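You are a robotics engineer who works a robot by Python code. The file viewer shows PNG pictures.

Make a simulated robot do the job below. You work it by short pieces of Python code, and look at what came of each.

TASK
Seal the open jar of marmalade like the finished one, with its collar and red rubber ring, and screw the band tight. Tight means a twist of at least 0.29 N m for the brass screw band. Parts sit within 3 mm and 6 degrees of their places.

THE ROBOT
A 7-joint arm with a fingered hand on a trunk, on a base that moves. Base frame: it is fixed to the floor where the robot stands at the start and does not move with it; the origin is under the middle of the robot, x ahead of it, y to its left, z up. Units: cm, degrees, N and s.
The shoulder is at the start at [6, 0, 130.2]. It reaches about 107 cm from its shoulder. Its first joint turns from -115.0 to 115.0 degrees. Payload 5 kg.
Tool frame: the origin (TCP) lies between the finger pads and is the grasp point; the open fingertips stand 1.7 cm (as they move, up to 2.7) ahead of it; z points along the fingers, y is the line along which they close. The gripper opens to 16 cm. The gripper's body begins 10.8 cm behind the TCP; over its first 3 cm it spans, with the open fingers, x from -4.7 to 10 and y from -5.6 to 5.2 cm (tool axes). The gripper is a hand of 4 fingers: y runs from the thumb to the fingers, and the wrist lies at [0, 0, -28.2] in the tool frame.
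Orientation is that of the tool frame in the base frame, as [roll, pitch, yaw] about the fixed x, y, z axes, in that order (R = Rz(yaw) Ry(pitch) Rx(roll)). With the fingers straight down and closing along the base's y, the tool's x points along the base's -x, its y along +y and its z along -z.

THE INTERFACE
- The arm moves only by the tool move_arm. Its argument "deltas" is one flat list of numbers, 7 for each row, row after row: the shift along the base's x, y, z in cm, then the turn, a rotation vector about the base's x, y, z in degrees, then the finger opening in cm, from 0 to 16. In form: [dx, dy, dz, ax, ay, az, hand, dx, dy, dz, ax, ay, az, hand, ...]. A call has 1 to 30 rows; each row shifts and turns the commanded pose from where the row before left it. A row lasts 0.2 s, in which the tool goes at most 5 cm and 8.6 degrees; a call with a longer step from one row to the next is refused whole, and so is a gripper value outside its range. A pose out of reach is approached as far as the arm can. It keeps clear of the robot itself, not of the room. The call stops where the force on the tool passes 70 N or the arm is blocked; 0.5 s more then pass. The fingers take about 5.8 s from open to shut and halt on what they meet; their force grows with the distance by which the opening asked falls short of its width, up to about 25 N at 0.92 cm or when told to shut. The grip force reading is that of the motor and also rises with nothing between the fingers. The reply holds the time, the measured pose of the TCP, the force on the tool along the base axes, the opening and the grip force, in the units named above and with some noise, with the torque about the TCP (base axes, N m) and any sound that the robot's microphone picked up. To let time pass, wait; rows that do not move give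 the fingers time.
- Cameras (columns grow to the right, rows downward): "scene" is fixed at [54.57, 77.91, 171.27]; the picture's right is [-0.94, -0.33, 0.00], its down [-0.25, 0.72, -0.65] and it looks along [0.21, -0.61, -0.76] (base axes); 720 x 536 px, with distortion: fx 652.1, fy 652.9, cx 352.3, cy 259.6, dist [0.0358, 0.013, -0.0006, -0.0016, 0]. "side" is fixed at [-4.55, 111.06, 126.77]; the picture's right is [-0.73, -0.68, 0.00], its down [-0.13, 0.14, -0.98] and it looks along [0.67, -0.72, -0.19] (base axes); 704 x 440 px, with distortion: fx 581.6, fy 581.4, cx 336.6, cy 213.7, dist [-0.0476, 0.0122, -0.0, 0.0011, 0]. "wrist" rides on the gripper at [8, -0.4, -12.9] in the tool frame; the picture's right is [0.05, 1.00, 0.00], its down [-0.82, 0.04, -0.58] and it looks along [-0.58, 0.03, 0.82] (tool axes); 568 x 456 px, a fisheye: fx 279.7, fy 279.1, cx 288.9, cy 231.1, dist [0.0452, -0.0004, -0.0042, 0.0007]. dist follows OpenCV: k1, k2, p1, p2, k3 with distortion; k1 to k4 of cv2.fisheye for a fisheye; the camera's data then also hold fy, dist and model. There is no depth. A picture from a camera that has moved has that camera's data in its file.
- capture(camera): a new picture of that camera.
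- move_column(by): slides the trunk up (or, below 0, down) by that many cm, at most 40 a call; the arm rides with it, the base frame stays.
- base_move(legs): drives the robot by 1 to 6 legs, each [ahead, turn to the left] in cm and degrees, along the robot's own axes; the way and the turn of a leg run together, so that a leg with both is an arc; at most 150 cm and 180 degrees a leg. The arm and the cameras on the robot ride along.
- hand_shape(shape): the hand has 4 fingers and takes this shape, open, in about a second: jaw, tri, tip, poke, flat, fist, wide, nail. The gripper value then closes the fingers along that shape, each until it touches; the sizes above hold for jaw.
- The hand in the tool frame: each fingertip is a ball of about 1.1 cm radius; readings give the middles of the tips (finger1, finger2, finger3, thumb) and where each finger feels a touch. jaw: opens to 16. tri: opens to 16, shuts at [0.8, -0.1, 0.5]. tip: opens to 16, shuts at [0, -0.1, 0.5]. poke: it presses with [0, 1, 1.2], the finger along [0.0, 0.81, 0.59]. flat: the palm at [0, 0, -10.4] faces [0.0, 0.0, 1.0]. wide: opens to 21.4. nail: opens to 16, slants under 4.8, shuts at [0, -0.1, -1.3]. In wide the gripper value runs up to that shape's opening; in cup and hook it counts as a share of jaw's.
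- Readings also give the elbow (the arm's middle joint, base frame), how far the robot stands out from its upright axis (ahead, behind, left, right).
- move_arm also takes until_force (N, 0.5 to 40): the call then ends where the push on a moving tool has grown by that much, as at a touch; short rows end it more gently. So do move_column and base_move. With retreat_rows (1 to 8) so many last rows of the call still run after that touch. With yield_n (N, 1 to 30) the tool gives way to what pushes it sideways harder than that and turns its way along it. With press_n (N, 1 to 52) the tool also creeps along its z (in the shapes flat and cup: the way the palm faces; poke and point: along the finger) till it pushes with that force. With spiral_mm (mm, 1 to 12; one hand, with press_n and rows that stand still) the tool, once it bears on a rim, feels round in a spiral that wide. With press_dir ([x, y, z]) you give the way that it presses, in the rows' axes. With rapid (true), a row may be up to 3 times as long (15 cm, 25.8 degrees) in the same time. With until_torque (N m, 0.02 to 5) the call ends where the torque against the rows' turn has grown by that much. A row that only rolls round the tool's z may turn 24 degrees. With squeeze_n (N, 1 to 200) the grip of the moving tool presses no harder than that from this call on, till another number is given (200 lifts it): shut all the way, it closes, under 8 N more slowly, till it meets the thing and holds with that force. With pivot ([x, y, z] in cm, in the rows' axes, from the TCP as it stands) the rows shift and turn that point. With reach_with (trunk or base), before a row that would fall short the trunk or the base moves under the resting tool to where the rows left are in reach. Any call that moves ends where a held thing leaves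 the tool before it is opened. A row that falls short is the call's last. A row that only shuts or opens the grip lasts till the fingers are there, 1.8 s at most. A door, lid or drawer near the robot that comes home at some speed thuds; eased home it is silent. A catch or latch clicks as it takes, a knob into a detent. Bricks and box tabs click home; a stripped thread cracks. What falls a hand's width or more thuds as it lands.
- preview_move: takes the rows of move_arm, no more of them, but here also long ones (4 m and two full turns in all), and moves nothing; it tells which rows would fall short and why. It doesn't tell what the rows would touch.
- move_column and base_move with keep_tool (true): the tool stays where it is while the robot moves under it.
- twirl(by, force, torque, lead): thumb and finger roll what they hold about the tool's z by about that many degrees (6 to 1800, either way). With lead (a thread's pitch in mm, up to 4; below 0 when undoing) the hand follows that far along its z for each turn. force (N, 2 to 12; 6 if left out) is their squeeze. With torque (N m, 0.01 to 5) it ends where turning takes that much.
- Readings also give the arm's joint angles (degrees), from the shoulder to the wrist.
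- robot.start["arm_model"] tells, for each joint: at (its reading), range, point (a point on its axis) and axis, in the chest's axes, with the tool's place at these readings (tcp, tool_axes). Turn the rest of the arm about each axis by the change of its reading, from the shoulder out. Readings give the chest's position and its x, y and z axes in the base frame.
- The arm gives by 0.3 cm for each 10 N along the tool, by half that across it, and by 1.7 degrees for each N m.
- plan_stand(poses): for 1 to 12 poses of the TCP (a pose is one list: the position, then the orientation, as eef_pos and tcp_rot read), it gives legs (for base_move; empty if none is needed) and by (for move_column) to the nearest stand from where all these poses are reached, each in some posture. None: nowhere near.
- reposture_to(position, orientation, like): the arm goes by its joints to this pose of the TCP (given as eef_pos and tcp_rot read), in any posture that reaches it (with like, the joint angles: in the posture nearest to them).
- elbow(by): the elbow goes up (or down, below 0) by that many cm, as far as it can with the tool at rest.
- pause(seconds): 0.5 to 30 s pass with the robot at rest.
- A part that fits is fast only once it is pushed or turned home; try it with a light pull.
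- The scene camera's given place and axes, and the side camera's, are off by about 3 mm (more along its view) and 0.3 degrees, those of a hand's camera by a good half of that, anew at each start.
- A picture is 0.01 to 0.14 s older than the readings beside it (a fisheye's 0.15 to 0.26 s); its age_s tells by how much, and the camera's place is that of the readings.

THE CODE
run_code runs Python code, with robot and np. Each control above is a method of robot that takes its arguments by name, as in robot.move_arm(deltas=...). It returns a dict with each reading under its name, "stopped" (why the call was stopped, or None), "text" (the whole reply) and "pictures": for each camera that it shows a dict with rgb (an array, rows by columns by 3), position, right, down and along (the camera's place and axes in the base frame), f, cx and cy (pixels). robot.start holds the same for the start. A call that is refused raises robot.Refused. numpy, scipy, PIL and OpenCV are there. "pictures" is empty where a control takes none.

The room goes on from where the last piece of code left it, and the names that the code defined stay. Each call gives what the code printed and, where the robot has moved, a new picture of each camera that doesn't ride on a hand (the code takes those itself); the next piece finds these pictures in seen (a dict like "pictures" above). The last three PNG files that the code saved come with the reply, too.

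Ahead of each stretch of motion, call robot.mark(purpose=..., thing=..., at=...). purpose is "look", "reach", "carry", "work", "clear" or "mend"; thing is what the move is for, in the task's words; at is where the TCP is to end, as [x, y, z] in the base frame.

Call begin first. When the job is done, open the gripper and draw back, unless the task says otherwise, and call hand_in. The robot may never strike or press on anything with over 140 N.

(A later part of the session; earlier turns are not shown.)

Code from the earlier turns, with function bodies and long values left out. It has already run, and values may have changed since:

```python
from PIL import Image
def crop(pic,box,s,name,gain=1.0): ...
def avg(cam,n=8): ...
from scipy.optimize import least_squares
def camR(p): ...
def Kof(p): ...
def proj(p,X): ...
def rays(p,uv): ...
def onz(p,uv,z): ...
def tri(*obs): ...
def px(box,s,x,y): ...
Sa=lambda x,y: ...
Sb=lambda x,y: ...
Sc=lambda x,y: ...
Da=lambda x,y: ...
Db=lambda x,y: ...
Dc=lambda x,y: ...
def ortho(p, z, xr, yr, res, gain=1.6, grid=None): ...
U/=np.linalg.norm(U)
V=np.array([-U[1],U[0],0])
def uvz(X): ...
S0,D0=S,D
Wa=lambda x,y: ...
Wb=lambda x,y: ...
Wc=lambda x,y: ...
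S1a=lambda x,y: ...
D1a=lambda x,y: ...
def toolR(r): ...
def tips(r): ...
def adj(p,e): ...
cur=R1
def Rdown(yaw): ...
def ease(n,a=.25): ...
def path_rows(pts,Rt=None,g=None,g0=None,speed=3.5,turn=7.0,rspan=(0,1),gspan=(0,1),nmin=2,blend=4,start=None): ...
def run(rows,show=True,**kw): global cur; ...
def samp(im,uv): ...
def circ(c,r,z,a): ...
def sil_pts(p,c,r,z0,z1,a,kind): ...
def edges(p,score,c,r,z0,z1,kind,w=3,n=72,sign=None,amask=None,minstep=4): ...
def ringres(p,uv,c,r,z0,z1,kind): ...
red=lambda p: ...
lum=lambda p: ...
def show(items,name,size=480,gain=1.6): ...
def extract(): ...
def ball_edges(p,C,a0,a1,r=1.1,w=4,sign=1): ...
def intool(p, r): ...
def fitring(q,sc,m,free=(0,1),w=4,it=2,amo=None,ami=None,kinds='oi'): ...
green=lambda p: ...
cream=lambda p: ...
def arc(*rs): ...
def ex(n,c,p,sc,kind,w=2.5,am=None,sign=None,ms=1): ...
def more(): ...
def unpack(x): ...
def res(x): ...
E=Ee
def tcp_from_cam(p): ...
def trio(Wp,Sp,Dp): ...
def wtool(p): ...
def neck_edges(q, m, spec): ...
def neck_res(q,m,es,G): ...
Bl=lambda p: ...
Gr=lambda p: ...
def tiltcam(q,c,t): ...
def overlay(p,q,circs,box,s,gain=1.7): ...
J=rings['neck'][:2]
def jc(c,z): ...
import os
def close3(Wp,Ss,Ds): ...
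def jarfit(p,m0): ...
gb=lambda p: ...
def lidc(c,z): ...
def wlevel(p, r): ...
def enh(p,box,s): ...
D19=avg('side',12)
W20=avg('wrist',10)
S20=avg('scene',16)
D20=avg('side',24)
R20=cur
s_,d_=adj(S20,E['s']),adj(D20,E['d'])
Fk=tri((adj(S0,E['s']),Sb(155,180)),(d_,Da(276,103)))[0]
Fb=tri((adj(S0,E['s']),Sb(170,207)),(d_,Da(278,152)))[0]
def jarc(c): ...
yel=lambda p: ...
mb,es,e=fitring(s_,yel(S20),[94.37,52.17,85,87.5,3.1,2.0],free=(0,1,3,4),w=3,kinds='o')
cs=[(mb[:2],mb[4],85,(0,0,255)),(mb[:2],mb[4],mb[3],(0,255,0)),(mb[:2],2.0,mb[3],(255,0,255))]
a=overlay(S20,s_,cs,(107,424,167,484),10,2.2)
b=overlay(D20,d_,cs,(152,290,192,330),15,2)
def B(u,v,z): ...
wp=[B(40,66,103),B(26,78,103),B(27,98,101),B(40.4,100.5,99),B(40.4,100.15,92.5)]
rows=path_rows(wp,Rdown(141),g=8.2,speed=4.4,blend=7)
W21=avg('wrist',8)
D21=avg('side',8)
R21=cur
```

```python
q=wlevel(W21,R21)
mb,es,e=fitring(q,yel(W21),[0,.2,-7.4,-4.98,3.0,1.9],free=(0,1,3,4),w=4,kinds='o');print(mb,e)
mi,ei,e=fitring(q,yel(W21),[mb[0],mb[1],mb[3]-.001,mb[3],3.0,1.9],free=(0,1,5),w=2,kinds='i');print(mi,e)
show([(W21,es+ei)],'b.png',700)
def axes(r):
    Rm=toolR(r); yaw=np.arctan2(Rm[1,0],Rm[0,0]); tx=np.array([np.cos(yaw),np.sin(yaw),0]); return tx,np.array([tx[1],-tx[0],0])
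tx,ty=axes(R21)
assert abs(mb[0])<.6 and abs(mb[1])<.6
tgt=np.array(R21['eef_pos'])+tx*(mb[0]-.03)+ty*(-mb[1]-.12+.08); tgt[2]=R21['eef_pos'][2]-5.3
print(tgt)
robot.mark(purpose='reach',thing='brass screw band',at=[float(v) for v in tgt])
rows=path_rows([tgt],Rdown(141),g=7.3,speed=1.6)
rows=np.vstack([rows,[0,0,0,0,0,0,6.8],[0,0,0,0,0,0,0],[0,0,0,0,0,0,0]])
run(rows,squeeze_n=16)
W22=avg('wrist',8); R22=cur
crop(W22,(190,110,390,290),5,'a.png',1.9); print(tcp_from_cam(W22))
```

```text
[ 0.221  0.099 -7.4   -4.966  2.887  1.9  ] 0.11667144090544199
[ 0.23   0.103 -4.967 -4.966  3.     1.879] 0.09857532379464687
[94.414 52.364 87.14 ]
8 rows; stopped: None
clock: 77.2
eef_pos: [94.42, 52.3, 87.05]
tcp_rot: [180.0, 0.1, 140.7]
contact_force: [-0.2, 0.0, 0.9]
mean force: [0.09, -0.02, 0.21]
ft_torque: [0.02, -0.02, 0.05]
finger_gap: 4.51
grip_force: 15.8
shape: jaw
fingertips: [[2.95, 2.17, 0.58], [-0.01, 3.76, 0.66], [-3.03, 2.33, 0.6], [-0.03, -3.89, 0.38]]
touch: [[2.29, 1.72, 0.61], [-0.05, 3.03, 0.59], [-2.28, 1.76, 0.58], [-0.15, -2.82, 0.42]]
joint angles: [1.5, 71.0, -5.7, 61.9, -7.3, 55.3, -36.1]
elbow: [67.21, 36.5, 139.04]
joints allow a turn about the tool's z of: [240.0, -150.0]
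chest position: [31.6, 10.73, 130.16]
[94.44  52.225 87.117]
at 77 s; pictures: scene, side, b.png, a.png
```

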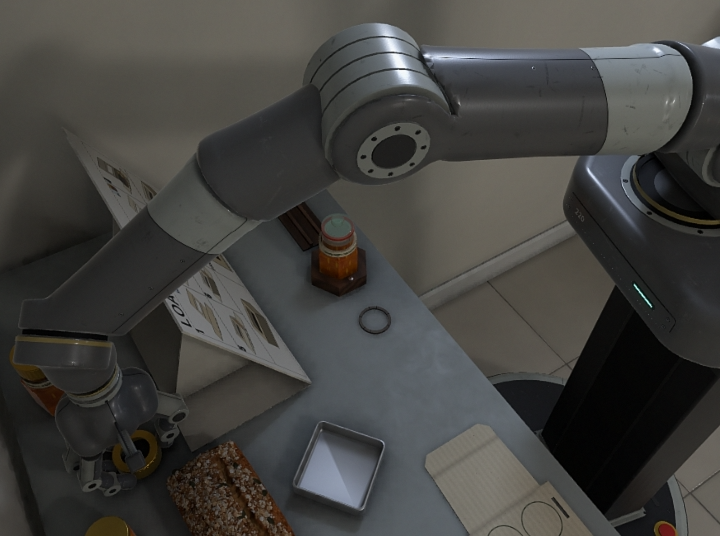

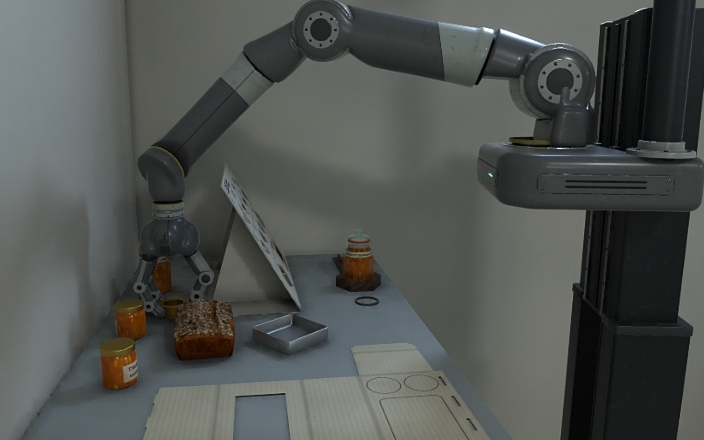

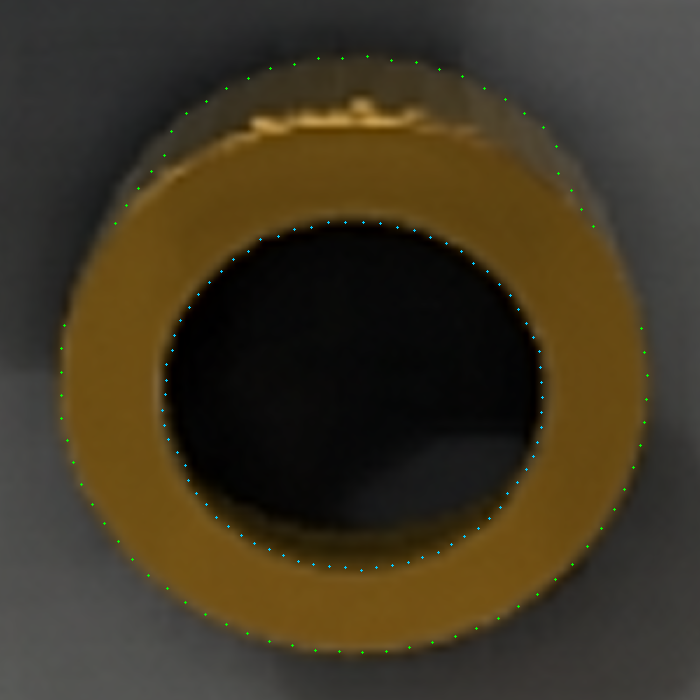

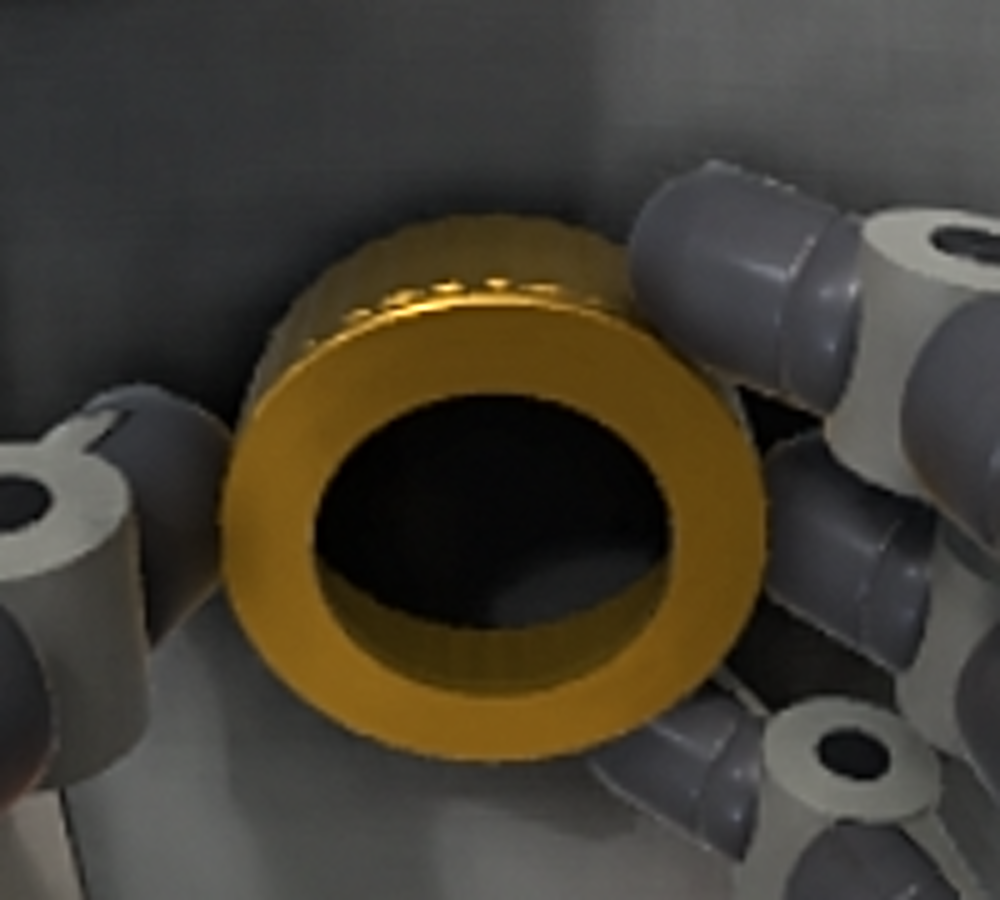

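```python
q=wlevel(W22,R22)
bo,es,e=fitring(q,yel(W22),[-.05,-.05,-2.1,.35,2.887,1.88],free=(0,1,'z'),w=4,kinds='o',amo=arc((345,70),(100,205),(240,255)));print(bo,e)
bi,ei,e=fitring(q,yel(W22),[bo[0],bo[1],bo[3]-.001,bo[3],2.887,1.879],free=(0,1,'z'),w=2,kinds='i');print(bi,e)
print('inner wall',fitring(q,yel(W22),[bo[0],bo[1],bo[2],bo[2]+.001,2.887,2.7],free=(5,),w=4,kinds='i',ami=arc((150,210)))[::2])
u0,v0,_=uvz(cur['eef_pos'])
tgt=np.array([79.72,12.35,99.5])
wp=[B(u0,v0+.2,99),B(27,98,101),B(25.5,78,103.5),B(40,65,104),[tgt[0],tgt[1],104],tgt]
rows=path_rows(wp,Rdown(231),g=0,speed=4.4,turn=8,rspan=(.38,.96),blend=7)
print(len(rows)); print(robot.preview_move(deltas=[float(v) for v in rows.ravel()])['text'])
robot.mark(purpose='carry',thing='brass screw band',at=[float(v) for v in tgt])
run(rows)
W23=avg('wrist',8); S23=avg('scene',12); D23=avg('side',12); R23=cur
trio(W23,S23,D23); print(tcp_from_cam(W23))
```

```text
[ 0.083 -0.053 -1.905  0.545  2.887  1.88 ] 0.13135518182649195
[ 0.17  -0.065  0.687  0.688  2.887  1.879] 0.12724581131515128
inner wall (array([ 0.083, -0.053, -1.905, -1.904,  2.887,  2.77 ]), np.float64(0.1566562647905746))
24
every row is in reach
fingertips at the last pose, as now bent (base frame): [[76.1, 11.4, 99.0], [76.7, 14.7, 99.0], [79.7, 16.1, 99.0], [82.7, 9.9, 99.2]]
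24 rows; stopped: None
clock: 82.5
eef_pos: [79.54, 12.4, 99.56]
tcp_rot: [179.9, -0.2, -128.9]
contact_force: [0.3, 0.8, 0.2]
ft_torque: [-0.01, -0.01, 0.0]
finger_gap: 4.39
grip_force: 16.0
shape: jaw
fingertips: [[2.95, 2.17, 0.58], [-0.01, 3.76, 0.66], [-3.08, 2.18, 0.57], [-0.03, -3.89, 0.38]]
touch: [[2.32, 1.73, 0.54], [0.0, 3.03, 0.63], [-2.44, 1.8, 0.57], [-0.1, -3.02, 0.46]]
joint angles: [48.5, 30.6, 9.2, 124.2, -18.6, 30.3, -141.9]
elbow: [59.04, 10.65, 161.44]
joints allow a turn about the tool's z of: [360.0, -60.0]
chest position: [31.57, 10.72, 130.11]
[79.651 12.022 99.618]
at 82 s; pictures: scene, side, a.png, b.png
```

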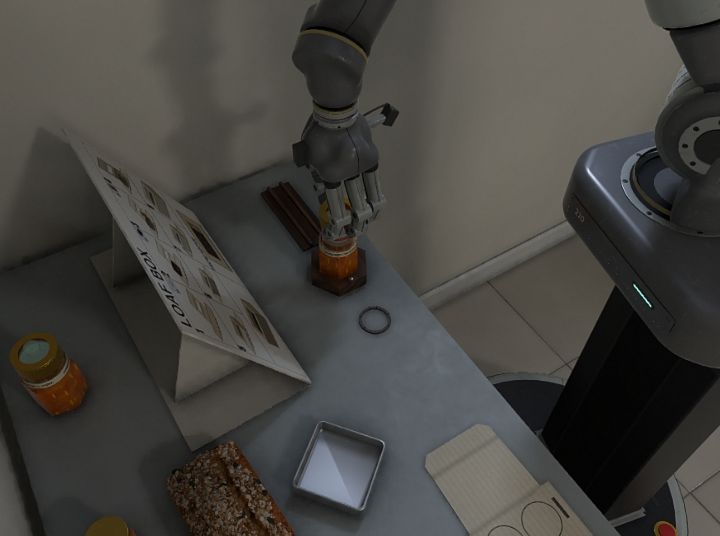

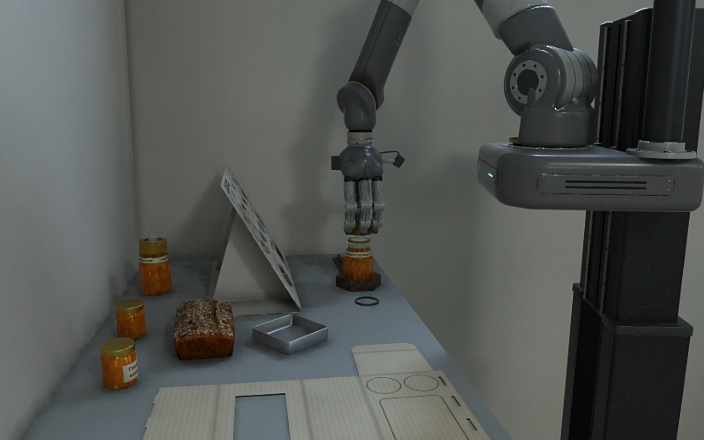

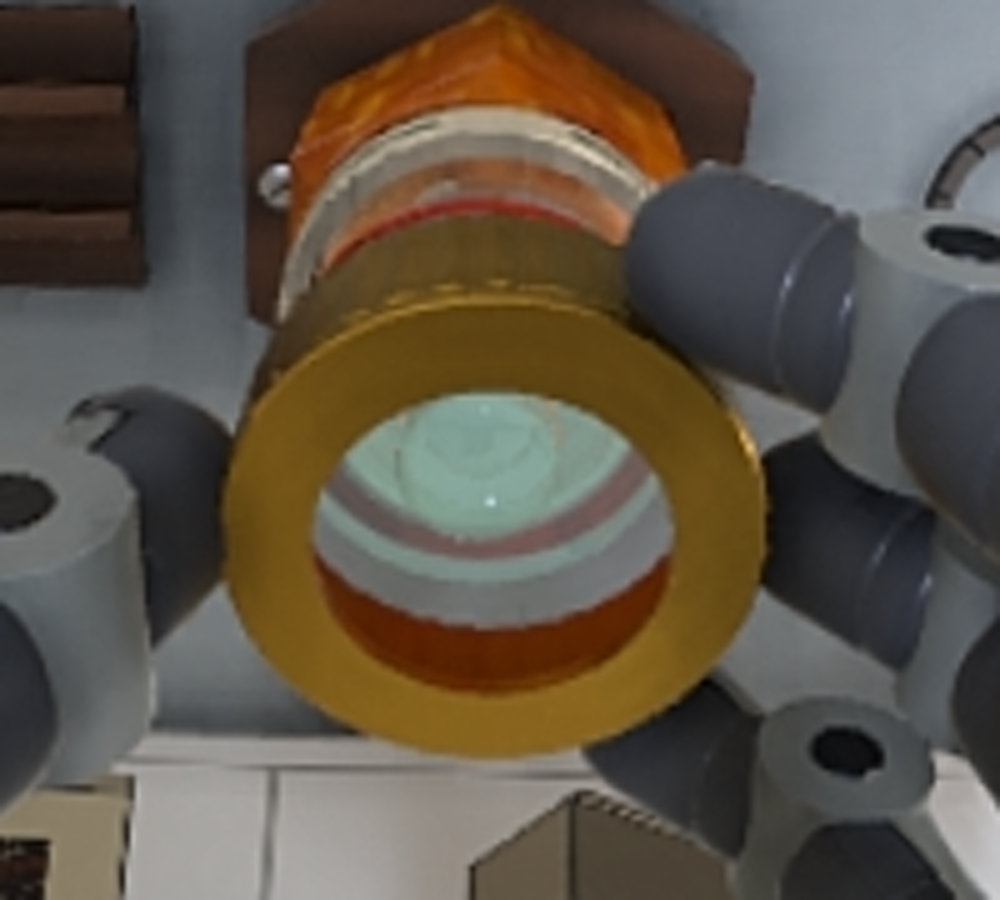

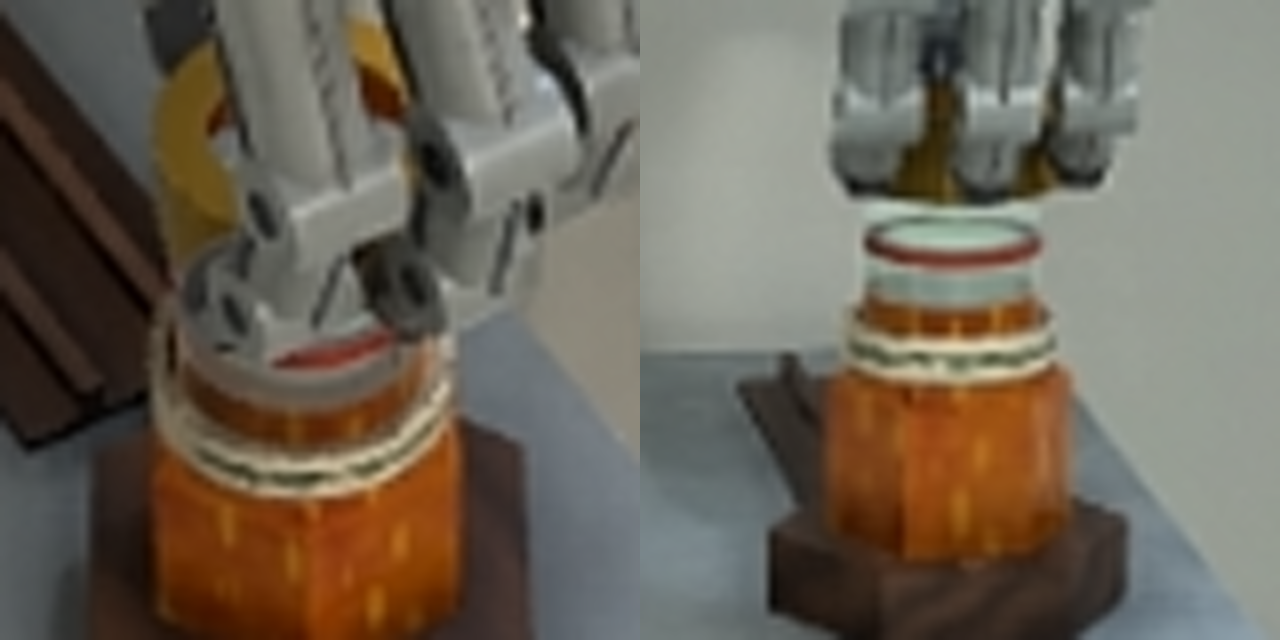

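```python
q=wlevel(W23,R23)
for z in (-1.95,-2.08):
    bo,es,e=fitring(q,yel(W23),[0,-.05,z,z+2.44,2.887,1.88],free=(0,1,4),w=3,kinds='o',amo=arc((50,70),(100,200),(240,255),(285,295)));print('band',bo,e)
    bi,ei,e=fitring(q,-Bl(W23),[bo[0],bo[1],bo[3]-.001,bo[3],2.887,1.879],free=(0,1,5),w=2,kinds='i',ami=arc((270,90)));print('band hole',bi,e)
def jar2(p,r,z0,show_=False):
    q=wlevel(p,r); m=np.array([-.1,.1,z0,z0+.4,2.61,2.17])
    for it in range(2):
        e1=edges(q,red(p)-Gr(p),m[:2],2.61,m[2],m[3],'o',3,amask=arc((330,40)))
        e2=edges(q,red(p),m[:2],2.61,m[2],m[3],'o',3,amask=arc((135,230)))
        e3=edges(q,Gr(p),m[:2],2.55,m[3],m[3]+.58,'o',3,amask=arc((135,230)))
        rs=lambda x:np.r_[ringres(q,np.vstack([e1,e2]),x[:2],x[2],m[2],m[3],'o')]
        s=least_squares(rs,np.r_[m[:2],2.61],loss='soft_l1',f_scale=.3); m[:2]=s.x[:2]
    l=least_squares(lambda x:ringres(q,e3,x,2.55,m[3],m[3]+.58,'o'),m[:2],loss='soft_l1',f_scale=.3)
    print('ring',z0,s.x,np.median(abs(s.fun)),'lid',l.x); return [e1,e2,e3]
for z0 in (-3.9,-4.03): ee=jar2(W23,R23,z0)
jar2(W20,R20,-5.8)
show([(W23,es+ei+ee)],'a.png',800)
```

```text
band [ 0.099 -0.057 -1.95   0.49   2.903  1.88 ] 0.14279804606781438
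band hole [ 0.066 -0.067  0.489  0.49   2.887  1.909] 0.10806304485949997
band [ 0.017 -0.061 -2.08   0.36   2.936  1.88 ] 0.11492352185730882
band hole [-0.018 -0.071  0.359  0.36   2.887  1.929] 0.11650168052085727
ring -3.9 [-0.081  0.089  2.559] 0.10379209982779766 lid [-0.072  0.088]
ring -4.03 [-0.144  0.086  2.579] 0.1063390258525763 lid [-0.163  0.086]
ring -5.8 [ 0.022 -0.117  2.587] 0.08226996363192629 lid [-0.009 -0.131]
at 82 s; pictures: a.png
```

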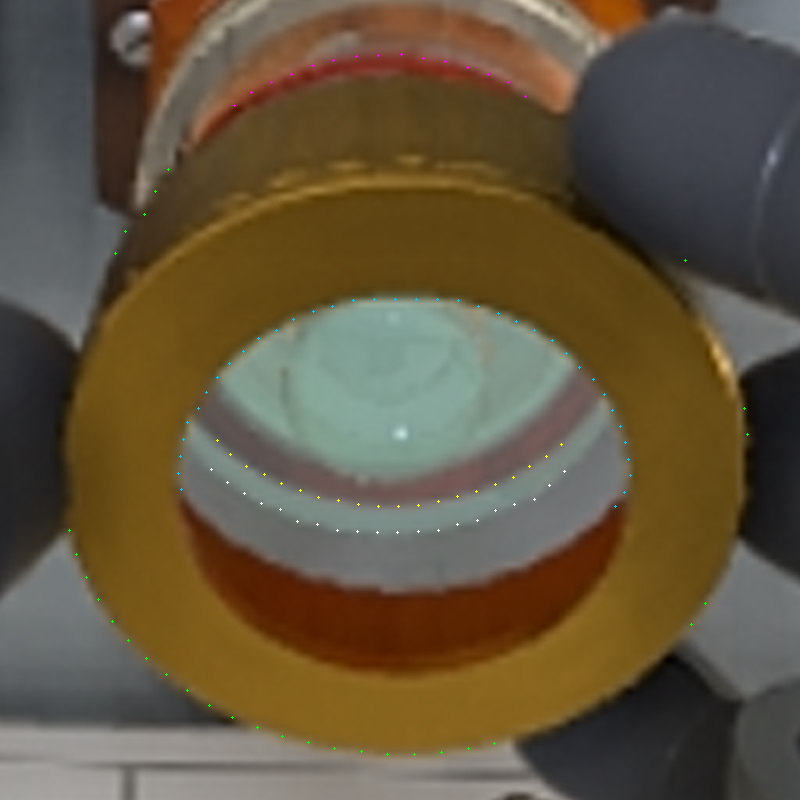

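```python
robot.mark(purpose='carry',thing='brass screw band',at=[79.75,12.4,96.9])
run([[.2,.01,-.25,0,0,0,0]]+[[0,0,-.3,0,0,0,0]]*6+[[0,0,-.16,0,0,0,0]]*6,until_force=5)
W24=avg('wrist',8); S24=avg('scene',12); D24=avg('side',12); R24=cur
trio(W24,S24,D24); print(tcp_from_cam(W24))
```

```text
13 rows; stopped: stopped in row 11: the force on the tool changed by as much as was asked; the commanded pose now lies on the row's line, as far along as the tool got
clock: 85.1
eef_pos: [79.59, 12.29, 97.46]
tcp_rot: [179.9, -0.2, -128.9]
contact_force: [-0.6, 0.5, 1.1]
ft_torque: [-0.01, 0.01, 0.02]
finger_gap: 4.38
grip_force: 16.3
shape: jaw
fingertips: [[2.95, 2.17, 0.58], [-0.01, 3.76, 0.66], [-3.08, 2.18, 0.57], [-0.03, -3.89, 0.38]]
touch: [[2.34, 1.71, 0.6], [-0.06, 3.07, 0.57], [-2.3, 1.85, 0.67], [-0.11, -3.02, 0.36]]
joint angles: [47.7, 33.8, 8.4, 123.6, -18.9, 27.3, -140.2]
elbow: [60.83, 10.92, 160.0]
joints allow a turn about the tool's z of: [360.0, -60.0]
chest position: [31.59, 10.71, 130.11]
stopped in row 11: the force on the tool changed by as much as was asked; the commanded pose now lies on the row's line, as far along as the tool got
[79.652 12.105 97.358]
at 85 s; pictures: scene, side, a.png, b.png
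```

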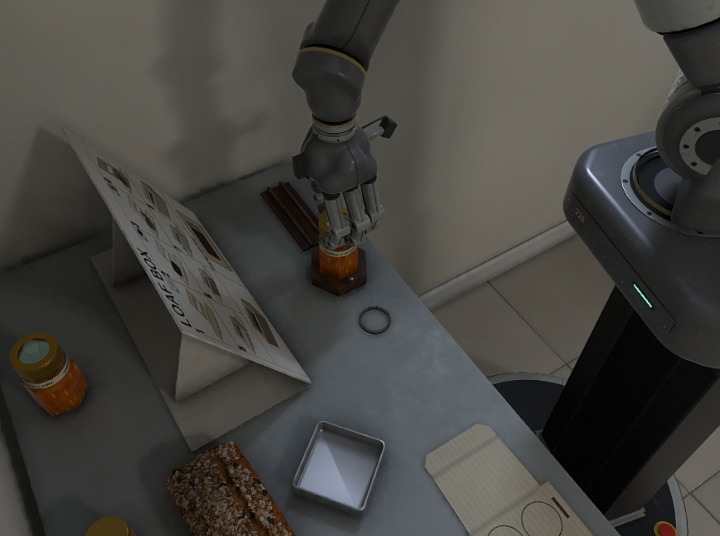

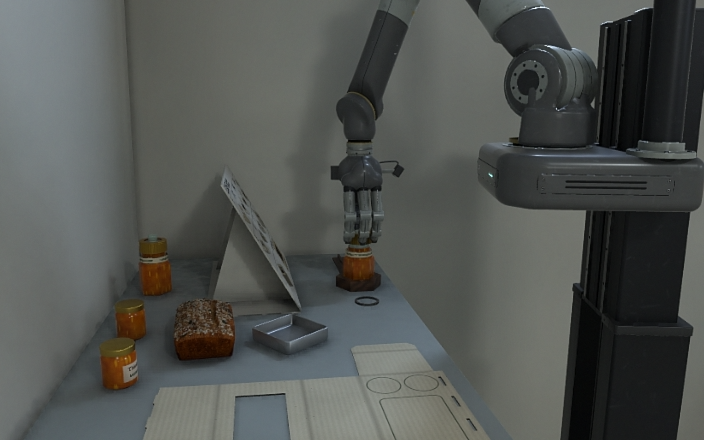

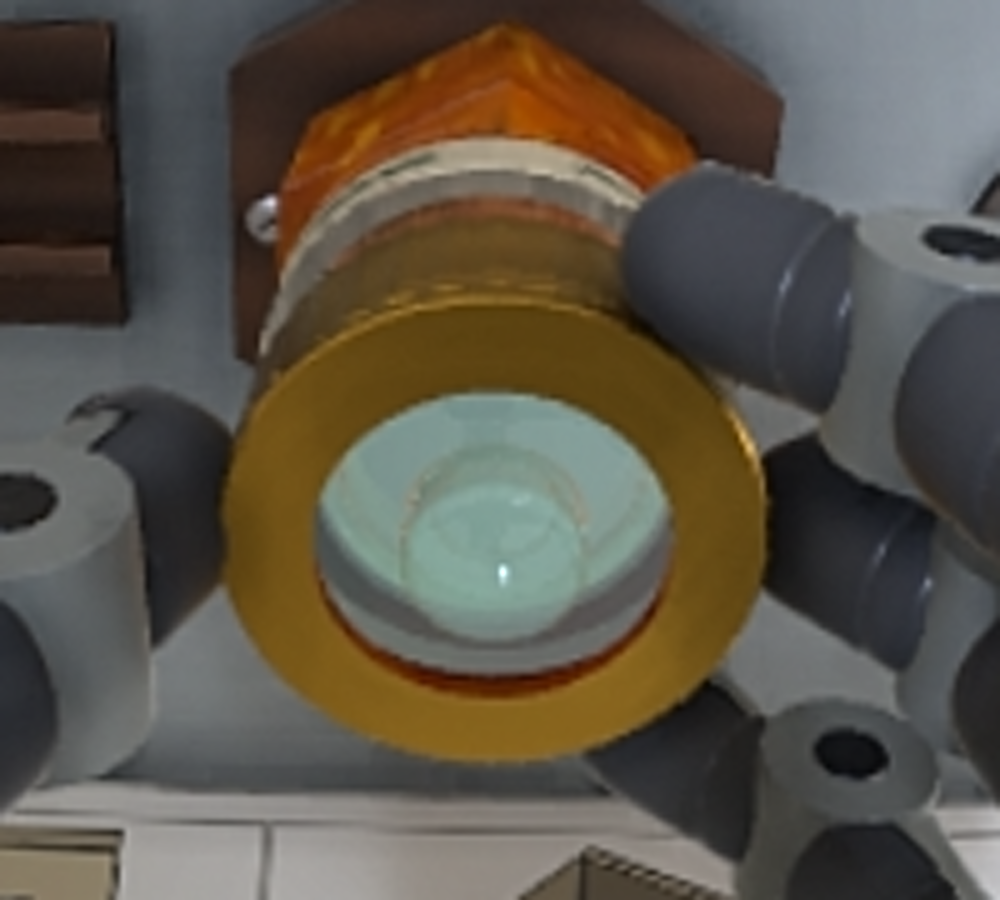

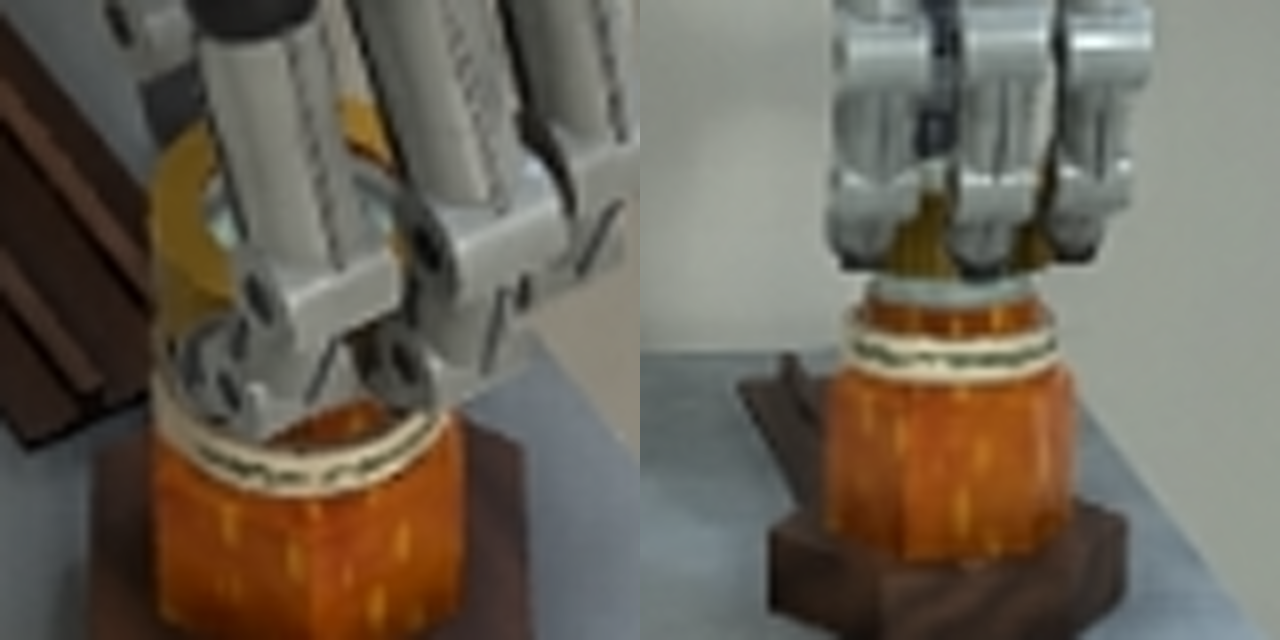

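```python
robot.mark(purpose='work',thing='brass screw band',at=[79.7,12.35,96.7])
def turn(steps,**kw):
    tx,ty=axes(cur); pv=tx*-.03+ty*-.04
    return run([[0,0,0,0,0,-a,0] for a in steps],pivot=[float(v) for v in pv],**kw)
turn([0,6,12]+[18]*9,press_n=6,until_torque=.25)
W25=avg('wrist',6); S25=avg('scene',8); D25=avg('side',8); R25=cur
trio(W25,S25,D25); print(tcp_from_cam(W25))
```

```text
12 rows; stopped: None
clock: 88.4
eef_pos: [79.89, 12.41, 97.18]
tcp_rot: [-179.6, -0.3, 51.3]
contact_force: [-3.1, 2.2, 6.1]
ft_torque: [0.01, 0.08, 0.07]
finger_gap: 4.41
grip_force: 16.0
shape: jaw
fingertips: [[2.95, 2.17, 0.58], [-0.01, 3.76, 0.66], [-3.08, 2.18, 0.57], [-0.03, -3.89, 0.38]]
touch: [[2.32, 1.72, 0.59], [0.12, 3.02, 0.66], [-2.39, 1.83, 0.6], [-0.17, -3.03, 0.42]]
joint angles: [12.2, 38.8, -32.1, 123.3, 34.5, 34.5, -10.1]
elbow: [61.29, 23.93, 158.12]
joints allow a turn about the tool's z of: [220.0, -240.0]
chest position: [31.53, 10.73, 130.11]
[79.895 12.342 97.242]
at 88 s; pictures: scene, side, a.png, b.png
```

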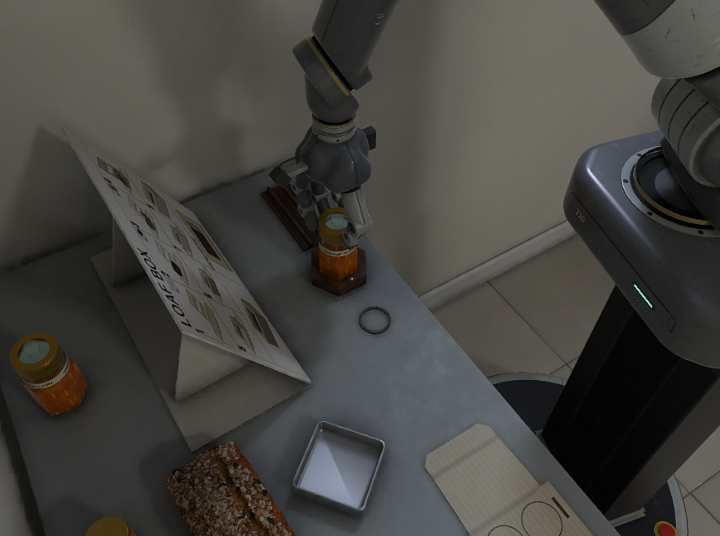

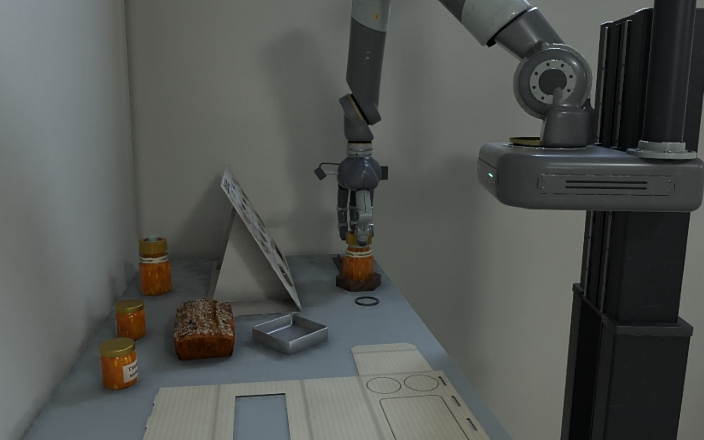

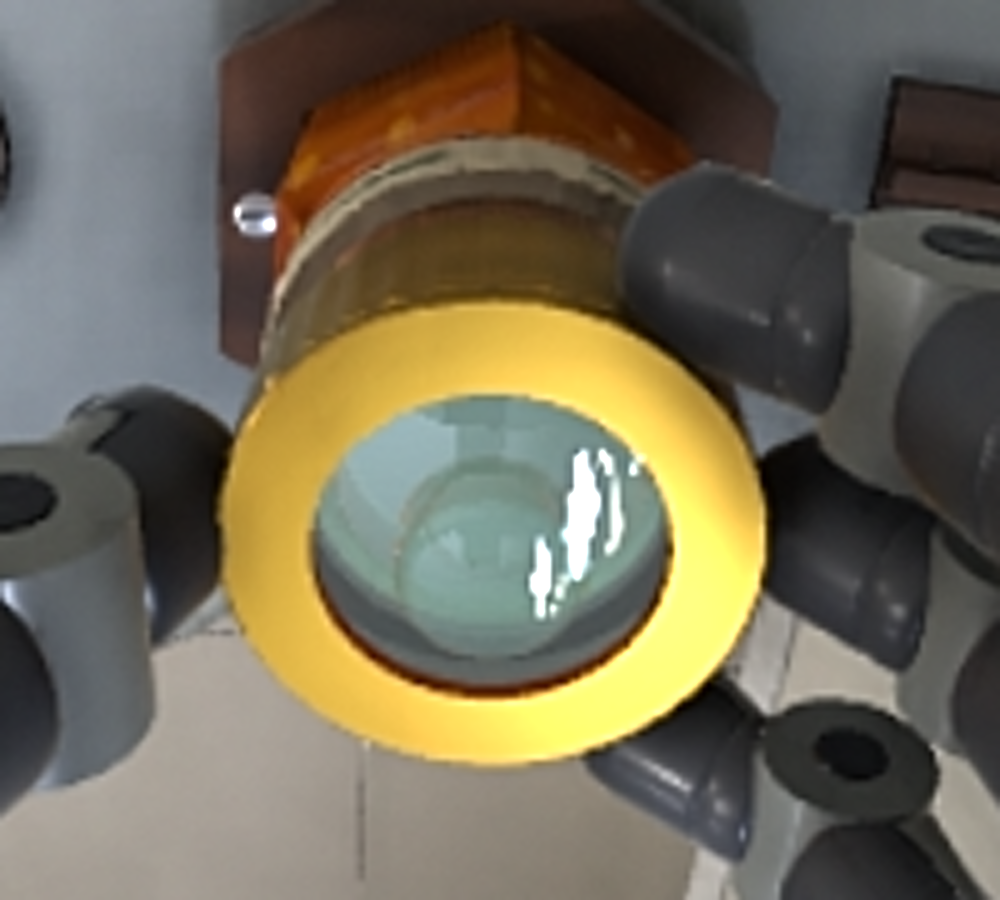

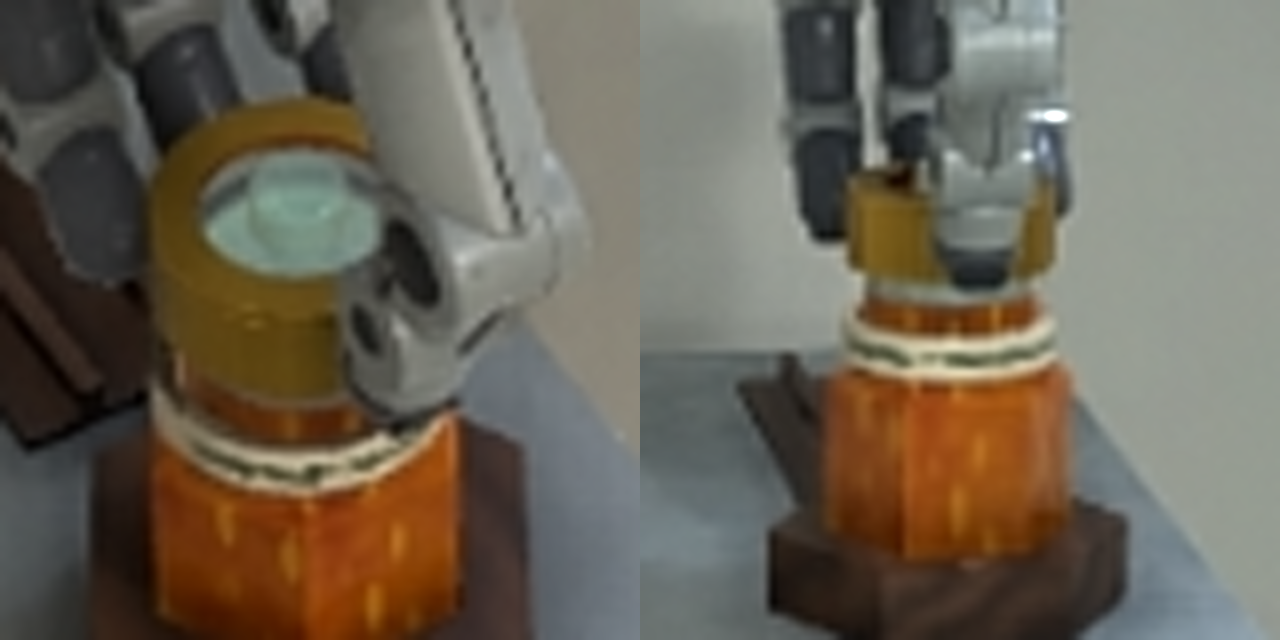

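```python
def turn(steps,shift=(0,0,0),**kw):
    tx,ty=axes(cur); pv=tx*-.03+ty*-.04
    rows=np.array([[0,0,0,0,0,-a,0] for a in steps],float); rows[0,:3]=shift
    return run(rows,pivot=[float(v) for v in pv],**kw)
turn([8]+[15]*12+[10],shift=(-.06,.04,0),press_n=5,until_torque=.25)
W26=avg('wrist',6); S26=avg('scene',8); D26=avg('side',8); R26=cur
trio(W26,S26,D26); print(tcp_from_cam(W26))
```

```text
14 rows; stopped: None
clock: 91.8
eef_pos: [79.63, 12.36, 96.94]
tcp_rot: [-179.9, 0.0, -146.8]
contact_force: [-1.3, 0.6, 5.2]
ft_torque: [0.03, 0.03, 0.04]
finger_gap: 4.41
grip_force: 15.5
shape: jaw
fingertips: [[2.95, 2.17, 0.58], [-0.01, 3.76, 0.66], [-2.97, 2.31, 0.59], [-0.03, -3.89, 0.38]]
touch: [[2.32, 1.74, 0.6], [0.17, 3.04, 0.56], [-2.38, 1.85, 0.57], [-0.05, -2.91, 0.48]]
joint angles: [-16.2, 67.1, -68.9, 123.7, 61.1, 71.1, 154.0]
elbow: [60.81, 41.17, 143.92]
joints allow a turn about the tool's z of: [20.0, -360.0]
chest position: [31.56, 10.73, 130.12]
[79.708 12.182 96.824]
at 92 s; pictures: scene, side, a.png, b.png
```

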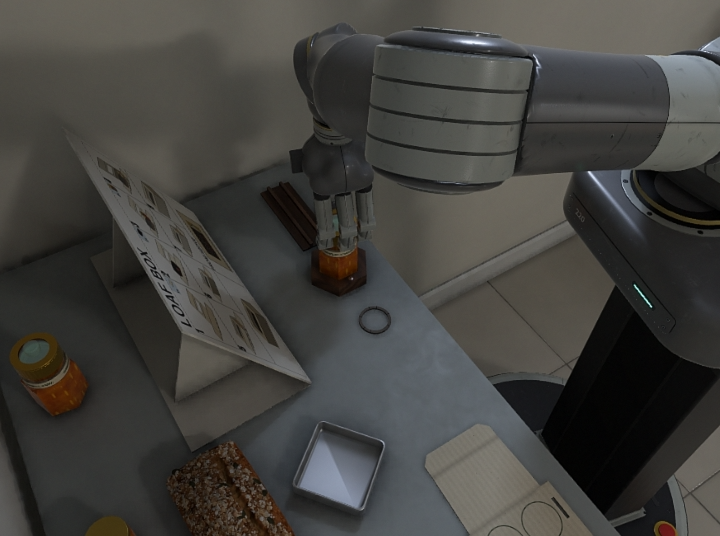

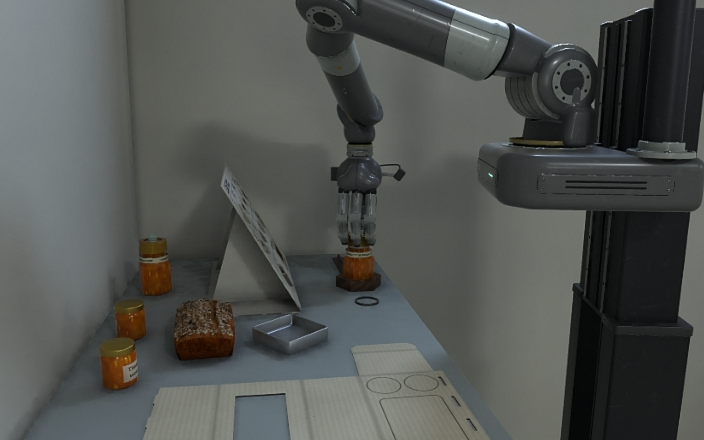

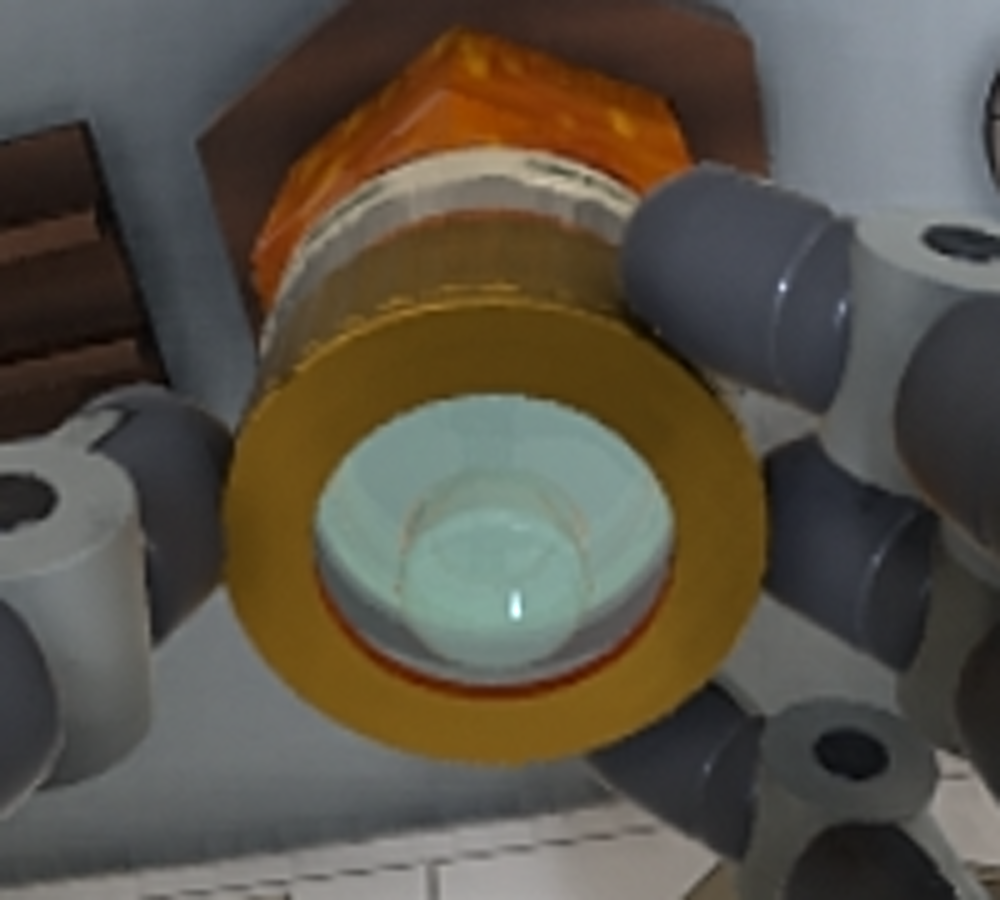

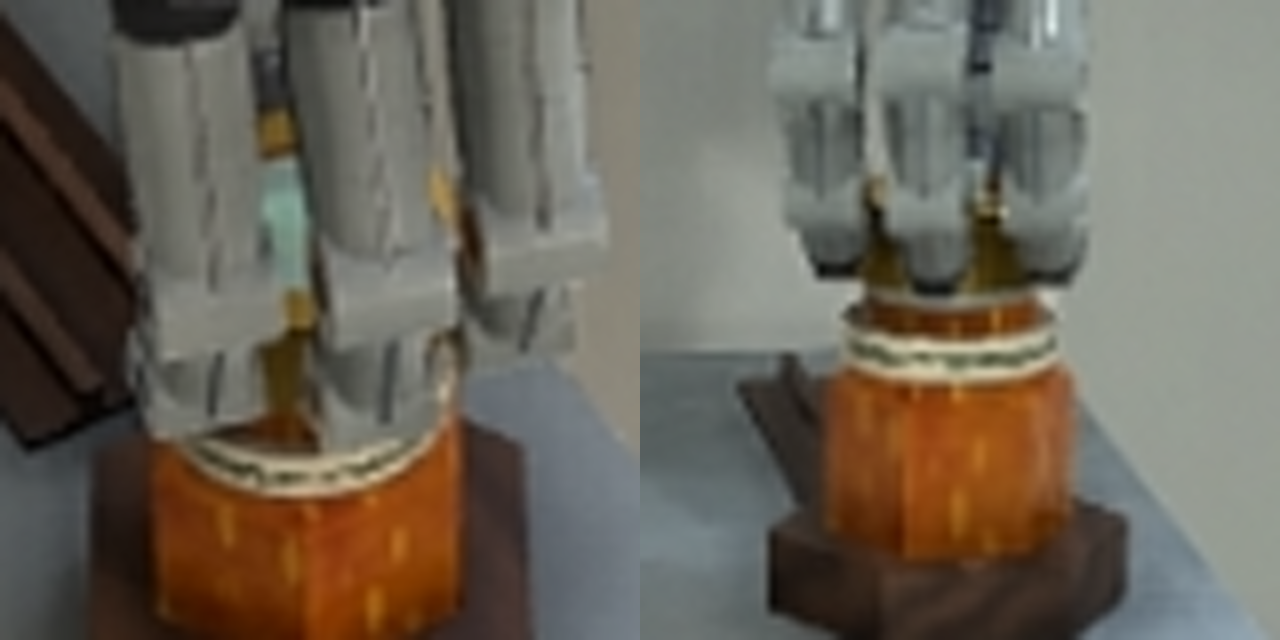

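```python
robot.mark(purpose='work',thing='brass screw band',at=[79.7,12.35,96.9])
rows=[[0,0,.12,0,0,0,7.0]]+[[0,0,0,0,0,a,7.0] for a in [12]+[23.5]*12+[12]]+[[0,0,0,0,0,0,6.6],[0,0,0,0,0,0,0]]
print(robot.preview_move(deltas=[float(v) for v in np.ravel(rows)])['text'])
run(rows[:1],show=False); print(cur['fingertips'],cur.get('touch'),cur['eef_pos'])
assert cur['finger_gap']>6.3
run(rows[1:],squeeze_n=22)
W27=avg('wrist',6); S27=avg('scene',8); D27=avg('side',8); R27=cur
trio(W27,S27,D27); print(tcp_from_cam(W27))
```

```text
every row is in reach
fingertips at the last pose, as now bent (base frame): [[77.8, 15.5, 96.3], [81.1, 15.9, 96.3], [83.4, 13.5, 96.3], [78.4, 8.7, 96.5]]
[[2.98, 2.38, 0.61], [0.02, 4.03, 0.55], [-2.98, 2.4, 0.58], [-0.02, -4.13, 0.41]] [[2.33, 1.85, 0.59], None, [-2.36, 1.93, 0.53], [-0.05, -2.92, 0.4]] [79.62, 12.36, 96.94]
Traceback (most recent call last):
  File "code52", line 6, in <module>
    assert cur['finger_gap']>6.3
           ^^^^^^^^^^^^^^^^^^^^^
AssertionError
at 92 s; pictures: scene, side
```

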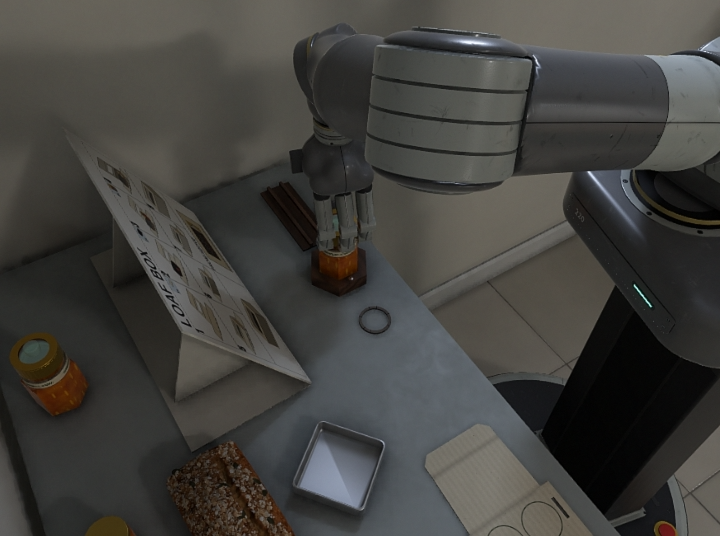

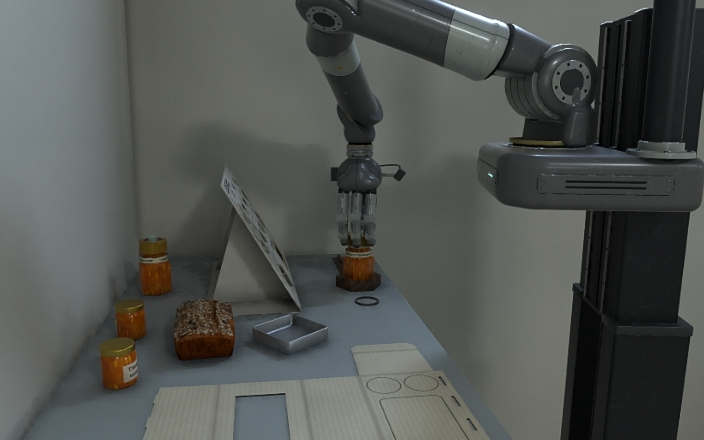

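```python
run([[0,0,0,0,0,0,7.0]],show=False); print(cur['fingertips'],cur.get('touch'),cur['eef_pos'])
assert cur['finger_gap']>6.0 and not cur.get('touch')
run(rows[1:-2],squeeze_n=22)
W27=avg('wrist',6); S27=avg('scene',8); D27=avg('side',12); R27=cur
trio(W27,S27,D27); print(tcp_from_cam(W27))
q=wlevel(W27,R27)
bo,es,e=fitring(q,yel(W27),[0,-.05,-2.08,.36,2.93,1.88],free=(0,1,'z'),w=4,kinds='o',amo=arc((75,285)));print('band',bo,e)
bi,ei,e=fitring(q,-Bl(W27),[bo[0],bo[1],bo[3]-.001,bo[3],2.887,1.929],free=(0,1,'z'),w=2,kinds='i',ami=arc((270,90)));print('band hole',bi,e)
```

```text
[[2.99, 4.56, 0.58], [0.02, 4.52, 0.6], [-3.0, 4.51, 0.65], [-0.07, -4.84, 0.38]] None [79.76, 12.36, 96.87]
14 rows; stopped: None
clock: 96.4
eef_pos: [79.81, 12.35, 96.92]
tcp_rot: [179.9, -0.1, 159.6]
contact_force: [0.8, -0.5, 0.7]
ft_torque: [0.03, 0.0, 0.03]
finger_gap: 7.06
grip_force: 0.0
shape: jaw
fingertips: [[2.99, 4.56, 0.58], [0.02, 4.52, 0.6], [-3.0, 4.51, 0.65], [-0.07, -4.84, 0.38]]
joint angles: [35.3, 34.2, -5.6, 123.7, 1.8, 26.0, -86.1]
elbow: [61.29, 14.97, 159.81]
joints allow a turn about the tool's z of: [330.0, -140.0]
chest position: [31.61, 10.69, 130.1]
[79.86  12.323 96.789]
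band [ 0.033 -0.083 -2.034  0.406  2.93   1.88 ] 0.11292855856493196
band hole [-0.021 -0.094  0.253  0.254  2.887  1.929] 0.11326393172283278
at 96 s; pictures: scene, side, a.png, b.png
```

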